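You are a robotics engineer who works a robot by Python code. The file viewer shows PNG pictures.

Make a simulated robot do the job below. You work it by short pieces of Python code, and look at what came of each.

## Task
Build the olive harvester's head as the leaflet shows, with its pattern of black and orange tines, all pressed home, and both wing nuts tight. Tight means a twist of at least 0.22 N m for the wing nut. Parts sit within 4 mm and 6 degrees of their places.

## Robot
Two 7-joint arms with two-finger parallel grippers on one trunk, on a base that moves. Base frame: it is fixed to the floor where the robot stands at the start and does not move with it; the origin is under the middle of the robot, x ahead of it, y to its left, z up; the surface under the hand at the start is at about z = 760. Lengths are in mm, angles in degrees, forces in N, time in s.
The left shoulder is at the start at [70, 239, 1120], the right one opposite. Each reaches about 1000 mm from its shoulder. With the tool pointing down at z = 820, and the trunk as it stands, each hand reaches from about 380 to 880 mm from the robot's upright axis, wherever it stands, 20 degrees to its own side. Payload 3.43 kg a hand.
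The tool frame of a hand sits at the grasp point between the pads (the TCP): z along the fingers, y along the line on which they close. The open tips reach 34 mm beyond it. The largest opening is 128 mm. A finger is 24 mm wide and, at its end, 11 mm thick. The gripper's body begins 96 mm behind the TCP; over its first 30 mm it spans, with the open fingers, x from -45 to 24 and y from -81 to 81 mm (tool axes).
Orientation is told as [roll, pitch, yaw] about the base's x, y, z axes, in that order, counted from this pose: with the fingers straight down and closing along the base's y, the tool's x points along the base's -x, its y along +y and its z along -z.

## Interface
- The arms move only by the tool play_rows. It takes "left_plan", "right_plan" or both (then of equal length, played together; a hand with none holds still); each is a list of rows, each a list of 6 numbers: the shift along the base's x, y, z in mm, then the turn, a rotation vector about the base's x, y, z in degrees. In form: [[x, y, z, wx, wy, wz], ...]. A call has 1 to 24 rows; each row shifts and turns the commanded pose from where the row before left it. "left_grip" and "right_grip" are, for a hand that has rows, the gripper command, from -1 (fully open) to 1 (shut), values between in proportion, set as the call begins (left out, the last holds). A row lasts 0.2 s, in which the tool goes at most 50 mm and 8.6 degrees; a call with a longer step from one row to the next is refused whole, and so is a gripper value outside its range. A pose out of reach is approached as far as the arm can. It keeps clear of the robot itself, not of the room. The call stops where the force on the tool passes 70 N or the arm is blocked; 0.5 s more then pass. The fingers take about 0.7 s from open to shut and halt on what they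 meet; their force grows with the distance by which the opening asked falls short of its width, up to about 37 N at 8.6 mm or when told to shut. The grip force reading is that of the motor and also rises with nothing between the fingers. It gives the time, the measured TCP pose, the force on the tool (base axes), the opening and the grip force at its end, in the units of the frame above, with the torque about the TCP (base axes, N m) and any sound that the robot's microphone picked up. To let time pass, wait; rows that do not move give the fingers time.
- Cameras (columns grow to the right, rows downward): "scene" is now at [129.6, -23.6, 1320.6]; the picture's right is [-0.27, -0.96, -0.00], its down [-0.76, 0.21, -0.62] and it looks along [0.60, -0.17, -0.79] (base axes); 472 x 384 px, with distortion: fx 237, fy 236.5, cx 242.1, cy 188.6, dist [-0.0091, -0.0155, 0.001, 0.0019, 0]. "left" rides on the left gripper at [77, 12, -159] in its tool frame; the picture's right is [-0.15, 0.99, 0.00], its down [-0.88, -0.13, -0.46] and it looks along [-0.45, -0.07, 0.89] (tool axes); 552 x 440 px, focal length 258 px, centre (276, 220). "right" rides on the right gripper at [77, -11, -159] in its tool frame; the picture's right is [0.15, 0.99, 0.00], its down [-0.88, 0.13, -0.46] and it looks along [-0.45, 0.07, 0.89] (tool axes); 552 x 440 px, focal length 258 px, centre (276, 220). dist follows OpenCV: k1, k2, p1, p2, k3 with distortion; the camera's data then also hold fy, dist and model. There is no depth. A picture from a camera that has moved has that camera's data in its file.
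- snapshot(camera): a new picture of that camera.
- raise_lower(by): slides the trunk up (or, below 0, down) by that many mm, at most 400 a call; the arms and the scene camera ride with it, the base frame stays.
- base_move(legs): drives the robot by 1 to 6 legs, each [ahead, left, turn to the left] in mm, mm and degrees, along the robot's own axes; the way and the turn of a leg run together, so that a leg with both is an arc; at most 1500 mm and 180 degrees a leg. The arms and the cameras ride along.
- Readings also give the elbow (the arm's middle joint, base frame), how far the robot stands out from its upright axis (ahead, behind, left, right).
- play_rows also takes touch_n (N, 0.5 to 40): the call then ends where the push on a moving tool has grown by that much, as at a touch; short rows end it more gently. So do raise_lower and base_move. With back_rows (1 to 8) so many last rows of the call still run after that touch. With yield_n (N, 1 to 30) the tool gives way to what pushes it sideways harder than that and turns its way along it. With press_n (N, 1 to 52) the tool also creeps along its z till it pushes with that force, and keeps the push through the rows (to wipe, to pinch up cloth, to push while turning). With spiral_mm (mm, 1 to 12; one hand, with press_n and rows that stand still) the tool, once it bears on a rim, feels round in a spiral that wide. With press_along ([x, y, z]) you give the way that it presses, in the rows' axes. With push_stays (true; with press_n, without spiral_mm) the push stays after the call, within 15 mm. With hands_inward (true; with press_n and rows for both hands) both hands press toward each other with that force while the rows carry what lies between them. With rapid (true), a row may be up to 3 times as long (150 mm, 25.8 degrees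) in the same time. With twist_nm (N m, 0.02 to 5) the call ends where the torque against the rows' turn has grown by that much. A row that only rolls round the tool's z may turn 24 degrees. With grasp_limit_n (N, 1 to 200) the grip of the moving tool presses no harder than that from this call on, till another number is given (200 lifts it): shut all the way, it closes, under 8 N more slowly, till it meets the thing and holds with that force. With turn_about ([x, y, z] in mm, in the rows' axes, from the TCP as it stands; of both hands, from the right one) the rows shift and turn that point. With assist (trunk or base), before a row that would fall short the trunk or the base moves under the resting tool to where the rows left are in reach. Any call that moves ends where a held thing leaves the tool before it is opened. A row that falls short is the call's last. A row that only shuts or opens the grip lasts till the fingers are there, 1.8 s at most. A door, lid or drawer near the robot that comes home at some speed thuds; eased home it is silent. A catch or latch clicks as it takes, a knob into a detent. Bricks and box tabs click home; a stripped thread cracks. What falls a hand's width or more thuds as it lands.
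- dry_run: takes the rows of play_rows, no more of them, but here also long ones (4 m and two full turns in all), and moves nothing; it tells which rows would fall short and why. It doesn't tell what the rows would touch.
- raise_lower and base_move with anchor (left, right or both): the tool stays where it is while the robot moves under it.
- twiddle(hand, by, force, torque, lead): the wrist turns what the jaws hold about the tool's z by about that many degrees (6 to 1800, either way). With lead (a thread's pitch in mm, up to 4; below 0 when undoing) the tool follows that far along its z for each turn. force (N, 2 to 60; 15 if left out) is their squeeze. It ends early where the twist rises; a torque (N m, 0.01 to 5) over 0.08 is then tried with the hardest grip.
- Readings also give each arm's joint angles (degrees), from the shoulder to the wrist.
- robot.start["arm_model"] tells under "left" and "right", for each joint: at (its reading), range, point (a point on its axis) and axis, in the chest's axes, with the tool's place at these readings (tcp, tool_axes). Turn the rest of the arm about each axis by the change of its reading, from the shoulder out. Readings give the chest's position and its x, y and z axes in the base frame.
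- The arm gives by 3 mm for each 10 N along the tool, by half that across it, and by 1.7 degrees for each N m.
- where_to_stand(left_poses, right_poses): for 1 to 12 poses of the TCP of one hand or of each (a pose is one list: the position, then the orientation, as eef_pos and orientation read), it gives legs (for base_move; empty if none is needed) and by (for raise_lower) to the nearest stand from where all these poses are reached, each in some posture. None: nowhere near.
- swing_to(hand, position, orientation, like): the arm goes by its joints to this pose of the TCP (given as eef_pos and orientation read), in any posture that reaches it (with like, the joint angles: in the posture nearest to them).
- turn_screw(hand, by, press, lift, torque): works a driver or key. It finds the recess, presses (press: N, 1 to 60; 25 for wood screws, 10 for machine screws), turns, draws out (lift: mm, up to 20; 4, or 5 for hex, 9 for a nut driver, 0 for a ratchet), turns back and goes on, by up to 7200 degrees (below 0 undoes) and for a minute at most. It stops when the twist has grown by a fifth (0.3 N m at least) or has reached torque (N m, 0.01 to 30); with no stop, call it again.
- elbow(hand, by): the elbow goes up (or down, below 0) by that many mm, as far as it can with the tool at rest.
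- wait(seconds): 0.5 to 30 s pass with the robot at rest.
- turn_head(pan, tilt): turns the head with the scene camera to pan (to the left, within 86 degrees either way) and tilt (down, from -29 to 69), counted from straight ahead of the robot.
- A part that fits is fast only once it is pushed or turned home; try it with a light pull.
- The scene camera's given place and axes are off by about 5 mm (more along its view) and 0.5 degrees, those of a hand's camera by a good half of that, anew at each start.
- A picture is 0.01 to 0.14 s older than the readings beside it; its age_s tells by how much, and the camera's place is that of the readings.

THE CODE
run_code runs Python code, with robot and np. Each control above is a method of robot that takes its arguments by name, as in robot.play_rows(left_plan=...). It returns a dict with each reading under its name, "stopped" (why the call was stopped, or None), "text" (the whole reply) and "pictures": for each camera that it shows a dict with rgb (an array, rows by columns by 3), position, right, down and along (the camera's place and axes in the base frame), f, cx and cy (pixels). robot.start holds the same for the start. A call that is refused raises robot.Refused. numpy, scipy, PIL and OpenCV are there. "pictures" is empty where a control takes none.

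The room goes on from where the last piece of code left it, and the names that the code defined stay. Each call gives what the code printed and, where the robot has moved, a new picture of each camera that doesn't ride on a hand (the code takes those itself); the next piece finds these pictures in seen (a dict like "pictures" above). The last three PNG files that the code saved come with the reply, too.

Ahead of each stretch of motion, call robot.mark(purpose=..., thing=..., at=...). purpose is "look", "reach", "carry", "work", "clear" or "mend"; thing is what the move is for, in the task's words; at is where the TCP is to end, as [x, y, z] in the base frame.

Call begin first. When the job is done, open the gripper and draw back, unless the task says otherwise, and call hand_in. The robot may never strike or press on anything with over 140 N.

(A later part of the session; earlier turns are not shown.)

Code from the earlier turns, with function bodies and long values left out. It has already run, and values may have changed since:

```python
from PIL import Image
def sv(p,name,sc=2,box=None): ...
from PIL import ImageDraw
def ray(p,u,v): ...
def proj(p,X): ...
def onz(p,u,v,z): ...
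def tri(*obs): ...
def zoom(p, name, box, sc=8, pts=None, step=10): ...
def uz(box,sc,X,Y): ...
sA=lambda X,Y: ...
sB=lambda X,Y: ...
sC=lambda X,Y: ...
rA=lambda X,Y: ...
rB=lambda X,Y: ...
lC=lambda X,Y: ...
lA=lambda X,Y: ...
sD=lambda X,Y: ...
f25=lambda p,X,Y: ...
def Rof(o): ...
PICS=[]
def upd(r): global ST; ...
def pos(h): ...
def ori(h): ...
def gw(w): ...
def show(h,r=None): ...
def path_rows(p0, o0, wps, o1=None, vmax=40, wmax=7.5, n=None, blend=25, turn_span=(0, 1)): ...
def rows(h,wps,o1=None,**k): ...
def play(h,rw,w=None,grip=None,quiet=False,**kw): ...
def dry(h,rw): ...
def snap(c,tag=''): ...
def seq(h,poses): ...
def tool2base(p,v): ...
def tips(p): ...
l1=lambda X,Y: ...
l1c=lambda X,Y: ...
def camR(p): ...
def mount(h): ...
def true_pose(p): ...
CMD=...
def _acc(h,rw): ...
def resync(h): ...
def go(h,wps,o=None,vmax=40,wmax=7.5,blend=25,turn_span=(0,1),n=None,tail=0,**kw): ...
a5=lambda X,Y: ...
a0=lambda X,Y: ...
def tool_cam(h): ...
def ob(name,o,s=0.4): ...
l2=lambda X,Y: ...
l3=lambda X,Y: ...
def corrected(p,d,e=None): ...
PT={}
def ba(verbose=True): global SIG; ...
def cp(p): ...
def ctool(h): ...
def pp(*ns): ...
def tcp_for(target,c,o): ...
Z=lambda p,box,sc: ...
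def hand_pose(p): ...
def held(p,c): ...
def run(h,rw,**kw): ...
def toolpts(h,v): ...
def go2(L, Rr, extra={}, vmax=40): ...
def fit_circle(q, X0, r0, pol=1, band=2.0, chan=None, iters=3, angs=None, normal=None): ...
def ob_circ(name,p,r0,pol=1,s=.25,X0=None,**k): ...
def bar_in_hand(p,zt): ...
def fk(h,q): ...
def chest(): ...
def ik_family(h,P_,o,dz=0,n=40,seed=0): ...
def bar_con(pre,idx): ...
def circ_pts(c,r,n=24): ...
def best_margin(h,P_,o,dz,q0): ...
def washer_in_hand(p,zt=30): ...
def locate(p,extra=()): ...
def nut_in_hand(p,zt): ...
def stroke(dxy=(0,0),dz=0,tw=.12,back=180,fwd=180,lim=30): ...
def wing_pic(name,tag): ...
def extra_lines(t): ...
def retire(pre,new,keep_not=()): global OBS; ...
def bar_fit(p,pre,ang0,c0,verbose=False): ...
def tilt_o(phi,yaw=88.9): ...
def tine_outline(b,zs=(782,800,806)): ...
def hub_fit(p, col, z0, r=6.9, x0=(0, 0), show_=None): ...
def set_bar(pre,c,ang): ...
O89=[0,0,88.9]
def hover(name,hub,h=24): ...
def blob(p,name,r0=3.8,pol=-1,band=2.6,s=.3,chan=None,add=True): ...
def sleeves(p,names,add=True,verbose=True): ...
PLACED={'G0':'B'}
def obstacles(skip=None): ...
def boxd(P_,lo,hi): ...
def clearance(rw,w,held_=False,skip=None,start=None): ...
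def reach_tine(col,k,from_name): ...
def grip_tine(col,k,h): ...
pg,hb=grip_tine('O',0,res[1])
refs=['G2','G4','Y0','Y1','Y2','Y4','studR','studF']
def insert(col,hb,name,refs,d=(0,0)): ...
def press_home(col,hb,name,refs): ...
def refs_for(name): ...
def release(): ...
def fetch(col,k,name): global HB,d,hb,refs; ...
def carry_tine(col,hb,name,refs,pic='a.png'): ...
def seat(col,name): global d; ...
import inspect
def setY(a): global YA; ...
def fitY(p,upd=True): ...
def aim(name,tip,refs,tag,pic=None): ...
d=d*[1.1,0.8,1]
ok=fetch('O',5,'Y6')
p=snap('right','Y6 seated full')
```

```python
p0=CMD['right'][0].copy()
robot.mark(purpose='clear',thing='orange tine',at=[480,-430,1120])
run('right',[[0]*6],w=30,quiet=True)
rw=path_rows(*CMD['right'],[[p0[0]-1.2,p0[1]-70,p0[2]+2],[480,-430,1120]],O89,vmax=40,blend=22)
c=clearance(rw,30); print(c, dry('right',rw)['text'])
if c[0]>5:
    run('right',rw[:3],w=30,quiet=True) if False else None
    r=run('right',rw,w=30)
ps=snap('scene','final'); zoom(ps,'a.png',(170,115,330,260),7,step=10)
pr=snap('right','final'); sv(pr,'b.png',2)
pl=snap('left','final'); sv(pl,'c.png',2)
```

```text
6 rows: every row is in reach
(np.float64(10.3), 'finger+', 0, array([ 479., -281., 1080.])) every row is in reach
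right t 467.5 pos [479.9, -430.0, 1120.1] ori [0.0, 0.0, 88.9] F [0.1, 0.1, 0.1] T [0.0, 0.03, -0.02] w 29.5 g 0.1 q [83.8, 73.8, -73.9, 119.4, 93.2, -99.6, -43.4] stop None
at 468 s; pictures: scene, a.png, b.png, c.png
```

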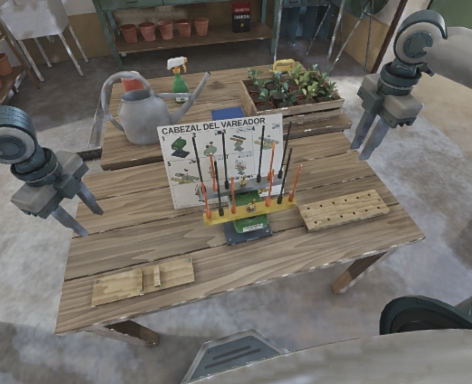

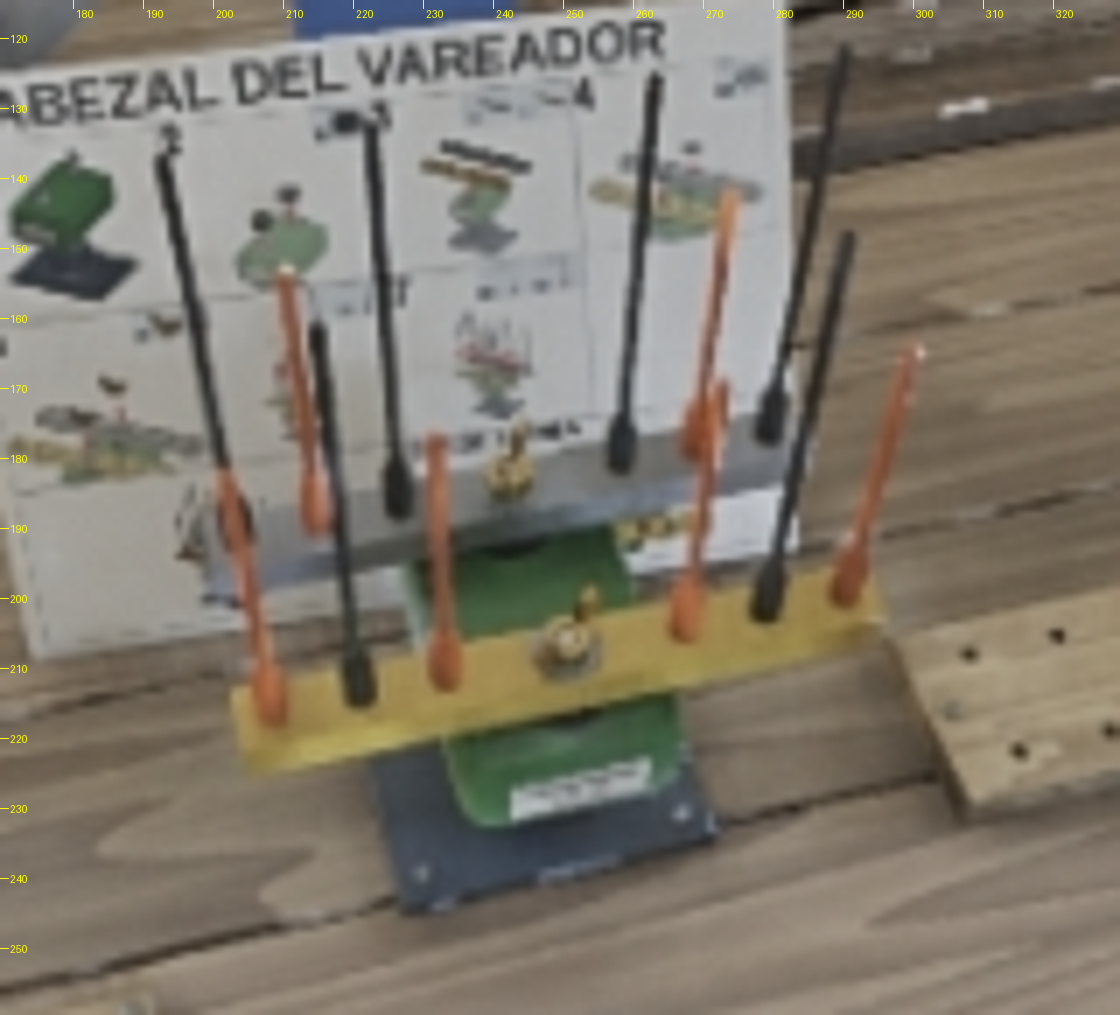

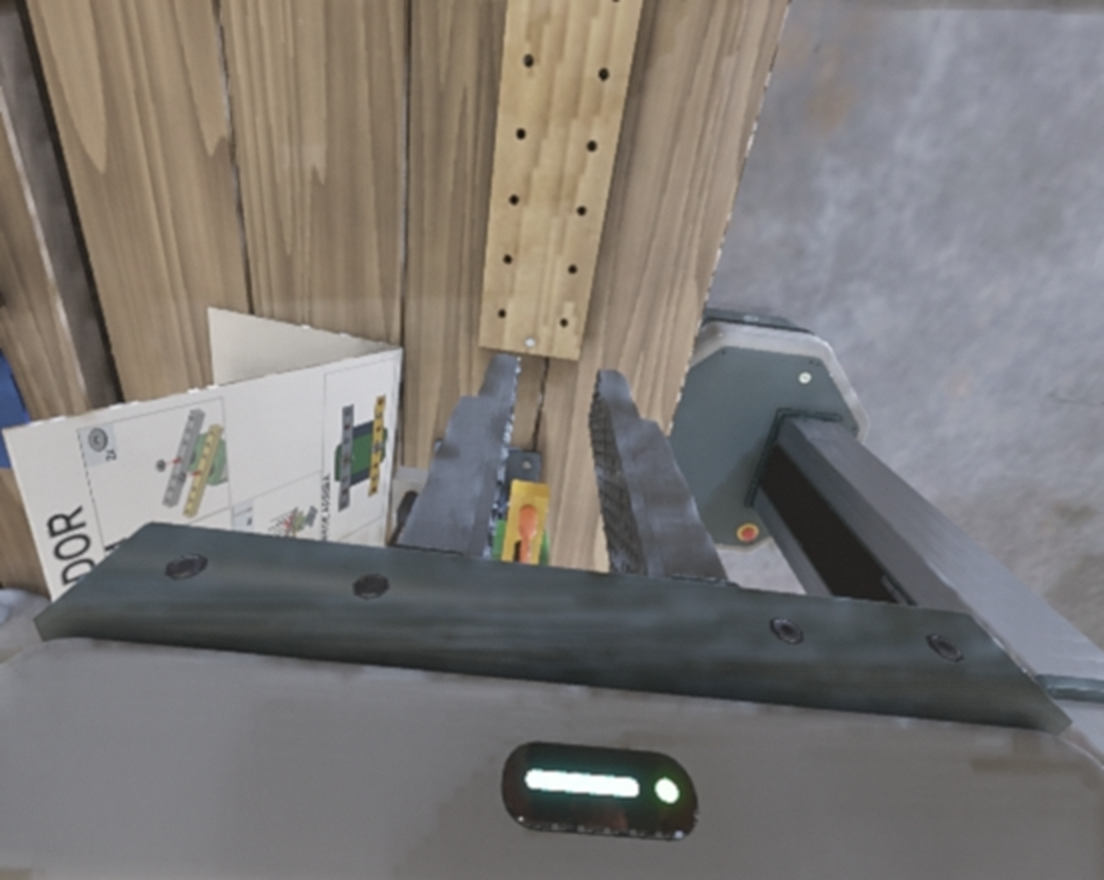

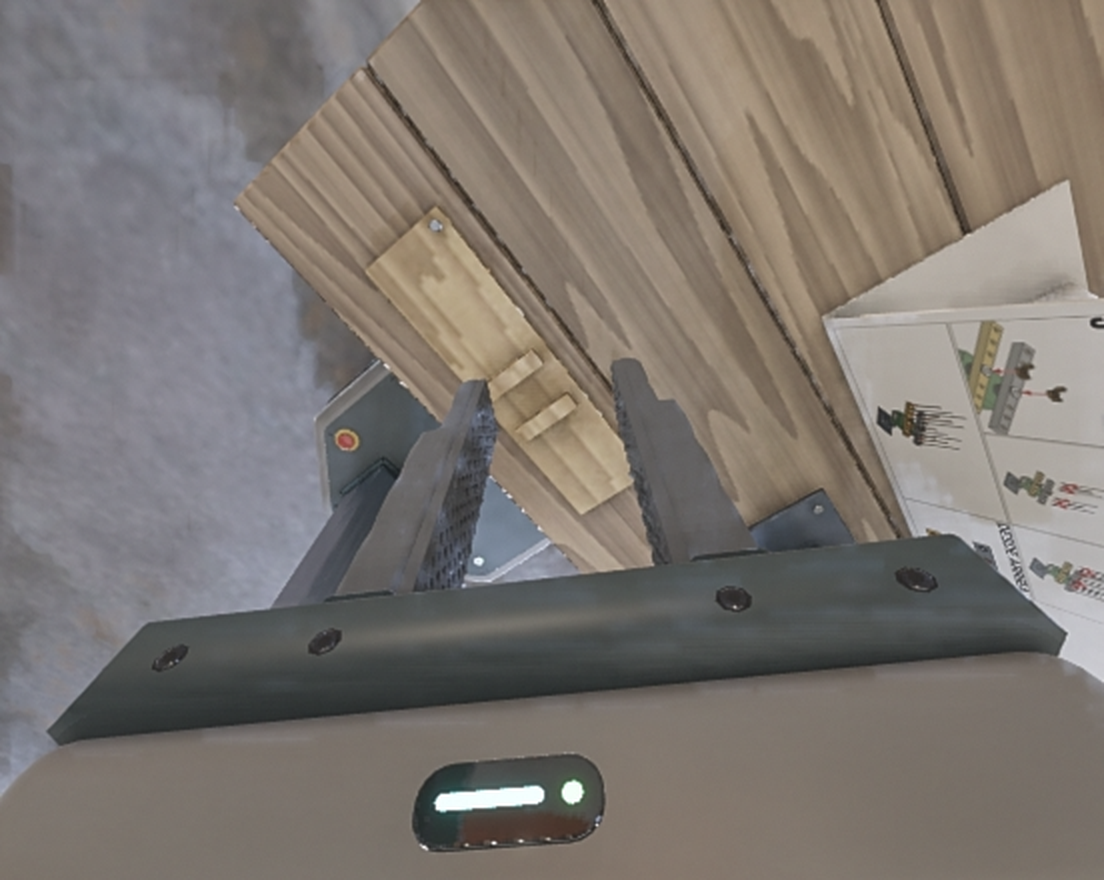

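```python
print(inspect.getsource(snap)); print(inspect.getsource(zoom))
L={'B':210,'O':150}
pts=[PT[n] for n in PLACED]+[PT[n]+[0,0,L[c]] for n,c in PLACED.items()]
try: q=cp(ps)
except Exception as e: print(e); q=ps
zoom(ps,'a.png',(180,112,310,232),8,step=10,pts=proj(q,np.array(pts)))
zoom(pr,'b.png',(155,185,205,265),12,step=10)
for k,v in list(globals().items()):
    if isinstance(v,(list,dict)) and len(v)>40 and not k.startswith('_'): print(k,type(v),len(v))
```

```text
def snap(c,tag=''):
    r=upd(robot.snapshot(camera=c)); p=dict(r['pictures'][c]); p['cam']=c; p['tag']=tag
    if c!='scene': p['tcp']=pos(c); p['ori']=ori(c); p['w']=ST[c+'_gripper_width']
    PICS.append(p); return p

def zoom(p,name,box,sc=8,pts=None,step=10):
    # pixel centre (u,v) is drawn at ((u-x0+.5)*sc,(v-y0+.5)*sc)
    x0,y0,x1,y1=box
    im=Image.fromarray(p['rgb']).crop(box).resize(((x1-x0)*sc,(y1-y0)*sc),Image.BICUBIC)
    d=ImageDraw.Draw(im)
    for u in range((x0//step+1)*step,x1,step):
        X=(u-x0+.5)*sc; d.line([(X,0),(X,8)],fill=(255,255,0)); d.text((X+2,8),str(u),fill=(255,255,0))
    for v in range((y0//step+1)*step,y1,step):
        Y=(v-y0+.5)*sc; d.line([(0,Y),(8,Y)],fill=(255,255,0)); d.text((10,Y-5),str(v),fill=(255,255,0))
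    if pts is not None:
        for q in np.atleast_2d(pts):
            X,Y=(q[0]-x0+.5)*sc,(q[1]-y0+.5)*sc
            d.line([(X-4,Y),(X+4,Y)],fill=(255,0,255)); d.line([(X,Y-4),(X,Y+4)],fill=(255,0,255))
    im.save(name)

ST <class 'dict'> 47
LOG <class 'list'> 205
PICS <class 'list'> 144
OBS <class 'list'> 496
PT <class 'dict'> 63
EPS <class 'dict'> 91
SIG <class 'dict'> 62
at 468 s; pictures: a.png, b.png
```

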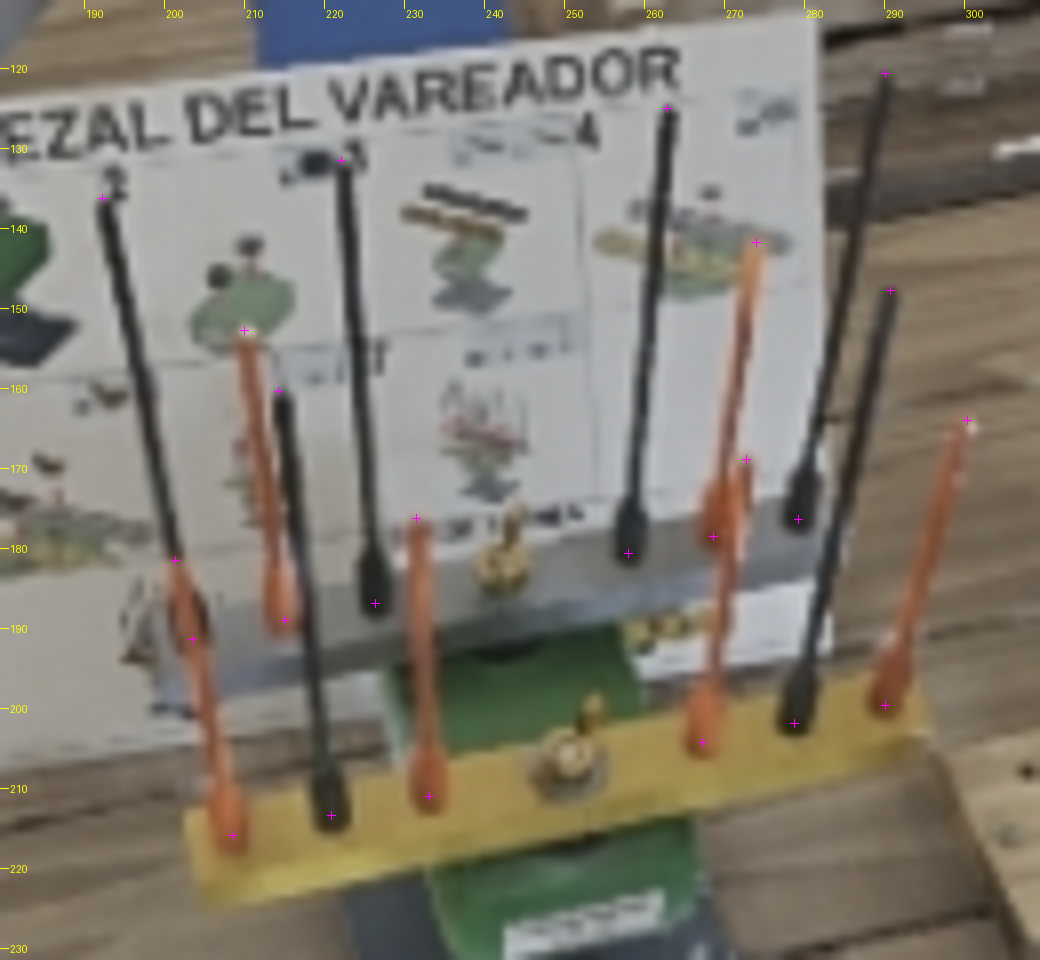

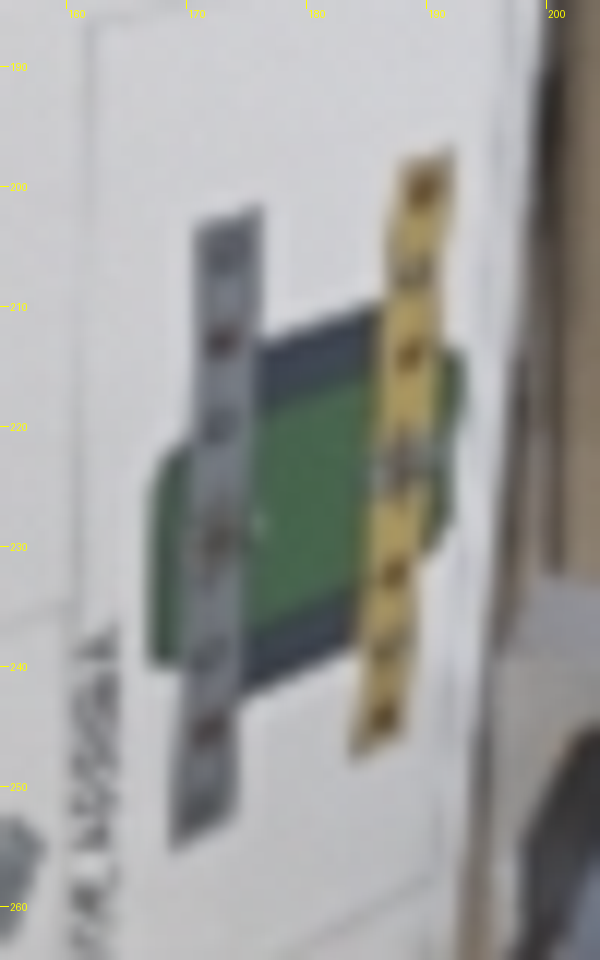

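```python
import cv2
def ortho(p,c,z,half=26,sc=4):
    g=np.arange(-half,half,1/sc); X,Y=np.meshgrid(-g,-g,indexing='ij')
    P=np.stack([c[0]+X,c[1]+Y,np.full_like(X,z)],-1).reshape(-1,3); uv=proj(cp(p),P).reshape(len(g),len(g),2).astype(np.float32)
    return cv2.remap(np.ascontiguousarray(p['rgb']),uv[...,0],uv[...,1],cv2.INTER_CUBIC)
print([(i,p['tag']) for i,p in enumerate(PICS) if i>55 and p['cam']!='scene'])
def sheet(c,name):
    ims=[]
    for i,p in enumerate(PICS):
        if i<60 or p['cam']!='right': continue
        uv=proj(cp(p),c)
        if 20<uv[0]<530 and 20<uv[1]<255 and not(235<uv[0]<320 and uv[1]>165) and np.linalg.norm(p['position']-c)<380:
            im=Image.fromarray(ortho(p,c,953)); ImageDraw.Draw(im).text((2,2),'%d %s'%(i,p['tag']),fill=(255,0,255)); ims.append(im)
    k=np.unique(np.linspace(0,len(ims)-1,15).round().astype(int)); S=Image.new('RGB',(208*5,208*3))
    for j,i in enumerate(k): S.paste(ims[i],(208*(j%5),208*(j//5)))
    S.save(name)
sheet(PT['studR'],'a.png'); sheet(PT['studF'],'b.png')
```

```text
[(56, 'nutB tight2'), (57, 'nutB tight3'), (58, 'nutA pre'), (59, 'nutA held'), (60, 'nutA over front'), (61, 'nutA over front 2'), (62, 'nutA on front'), (63, 'nutA turn1'), (64, 'nutA turn2'), (65, 'steady Y pre'), (66, 'steady Y'), (67, 'nutA turn3'), (68, 'nutA tight1'), (69, 'nutA tight2'), (70, 'rear nut again'), (71, 'steady G pre'), (72, 'nudge 1'), (73, 'nudge 2'), (74, 'nudge 3'), (75, 'black0 pre'), (76, 'black0 gripped'), (77, 'black0 out'), (79, 'black0 hover'), (80, 'black0 hover2'), (81, 'black0 touch'), (82, 'black0 touch2'), (83, 'black0 pressed'), (84, 'black0 pull'), (85, 'O0 pre'), (86, 'O0 gripped'), (87, 'G1 hover'), (88, 'G1 hover2'), (89, 'G1 seated'), (90, 'B1 pre'), (91, 'B1 gripped'), (92, 'G2 hover'), (93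, 'G2 seated'), (94, 'B2 pre'), (95, 'B2 gripped'), (96, 'G4 hover'), (97, 'G4 hover+'), (98, 'G4 hover++'), (99, 'G4 seated'), (100, 'O1 pre'), (101, 'O1 gripped'), (102, 'G5 hover'), (103, 'G5 hover+'), (104, 'G5 seated'), (105, 'B3 pre'), (106, 'B3 gripped'), (107, 'G6 hover'), (108, 'G6 hover+'), (109, 'G6 seated'), (110, 'O2 pre'), (111, 'O2 gripped'), (112, 'Y0 hover'), (113, 'Y0 seated'), (114, 'B4 pre'), (115, 'B4 gripped'), (116, 'Y1 hover'), (117, 'Y1 hover+'), (118, 'Y1 hover+'), (119, 'Y1 seated'), (120, 'Y1 chk'), (121, 'O3 pre'), (122, 'O3 gripped'), (123, 'Y2 hover'), (124, 'Y2 hover+'), (125, 'Y2 seated'), (126, 'O4 pre'), (127, 'O4 gripped'), (128, 'Y4 hover'), (129, 'Y4 seated'), (130, 'B5 pre'), (131, 'B5 gripped'), (132, 'Y5 hover'), (133, 'Y5 hover+'), (134, 'Y5 seated'), (135, 'O5 pre'), (136, 'O5 gripped'), (137, 'Y6 hover'), (138, 'Y6 full'), (139, 'Y6 seated'), (140, 'Y6 seated full'), (142, 'final'), (143, 'final')]
at 468 s; pictures: a.png, b.png
```

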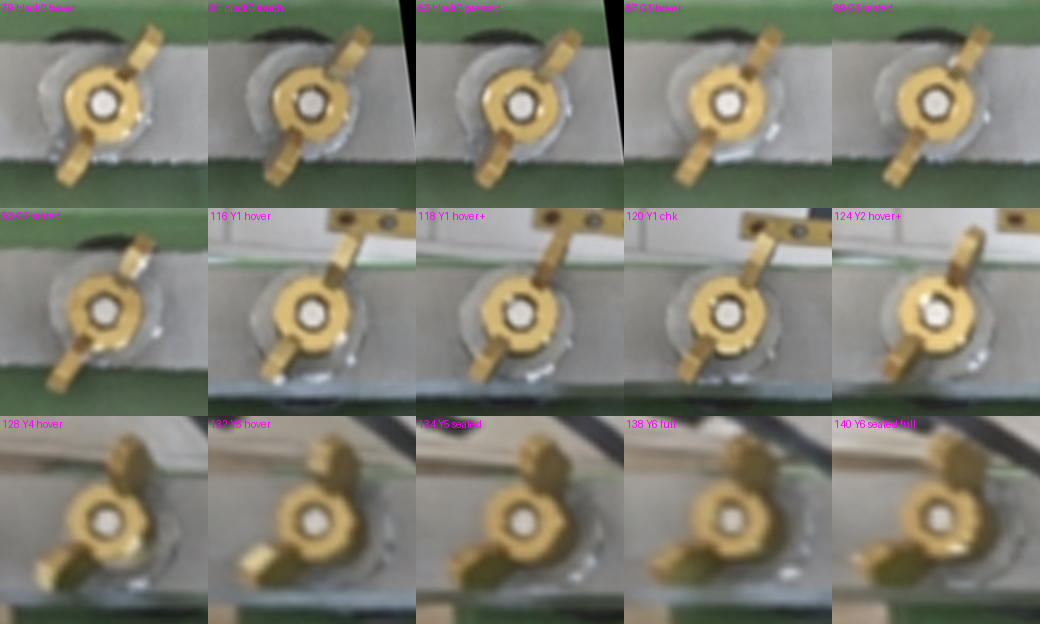

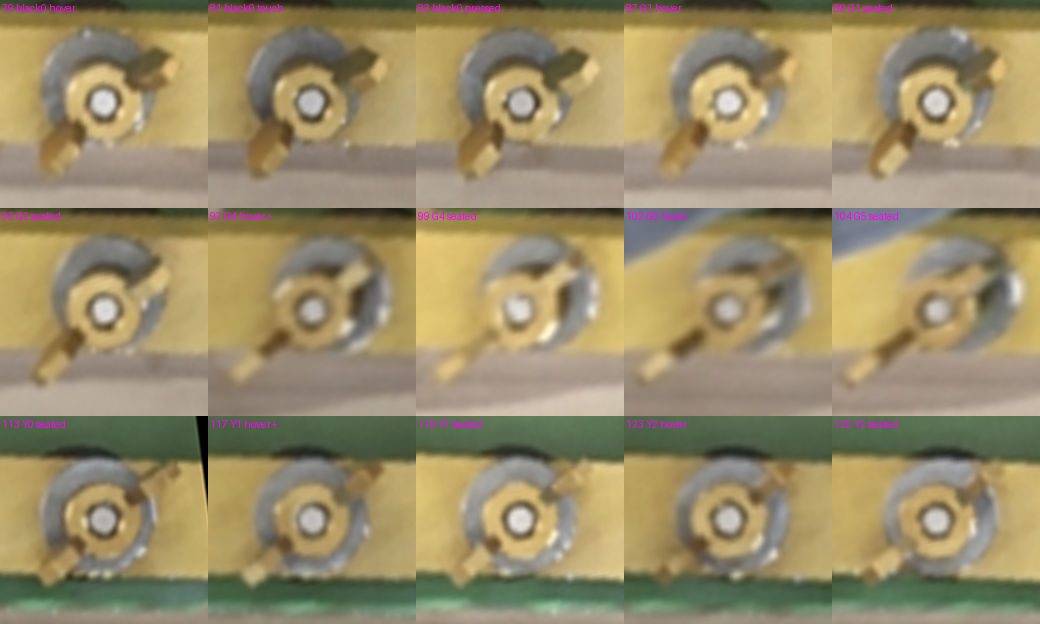

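Request:
hand_in()

```text
Handed in.
```

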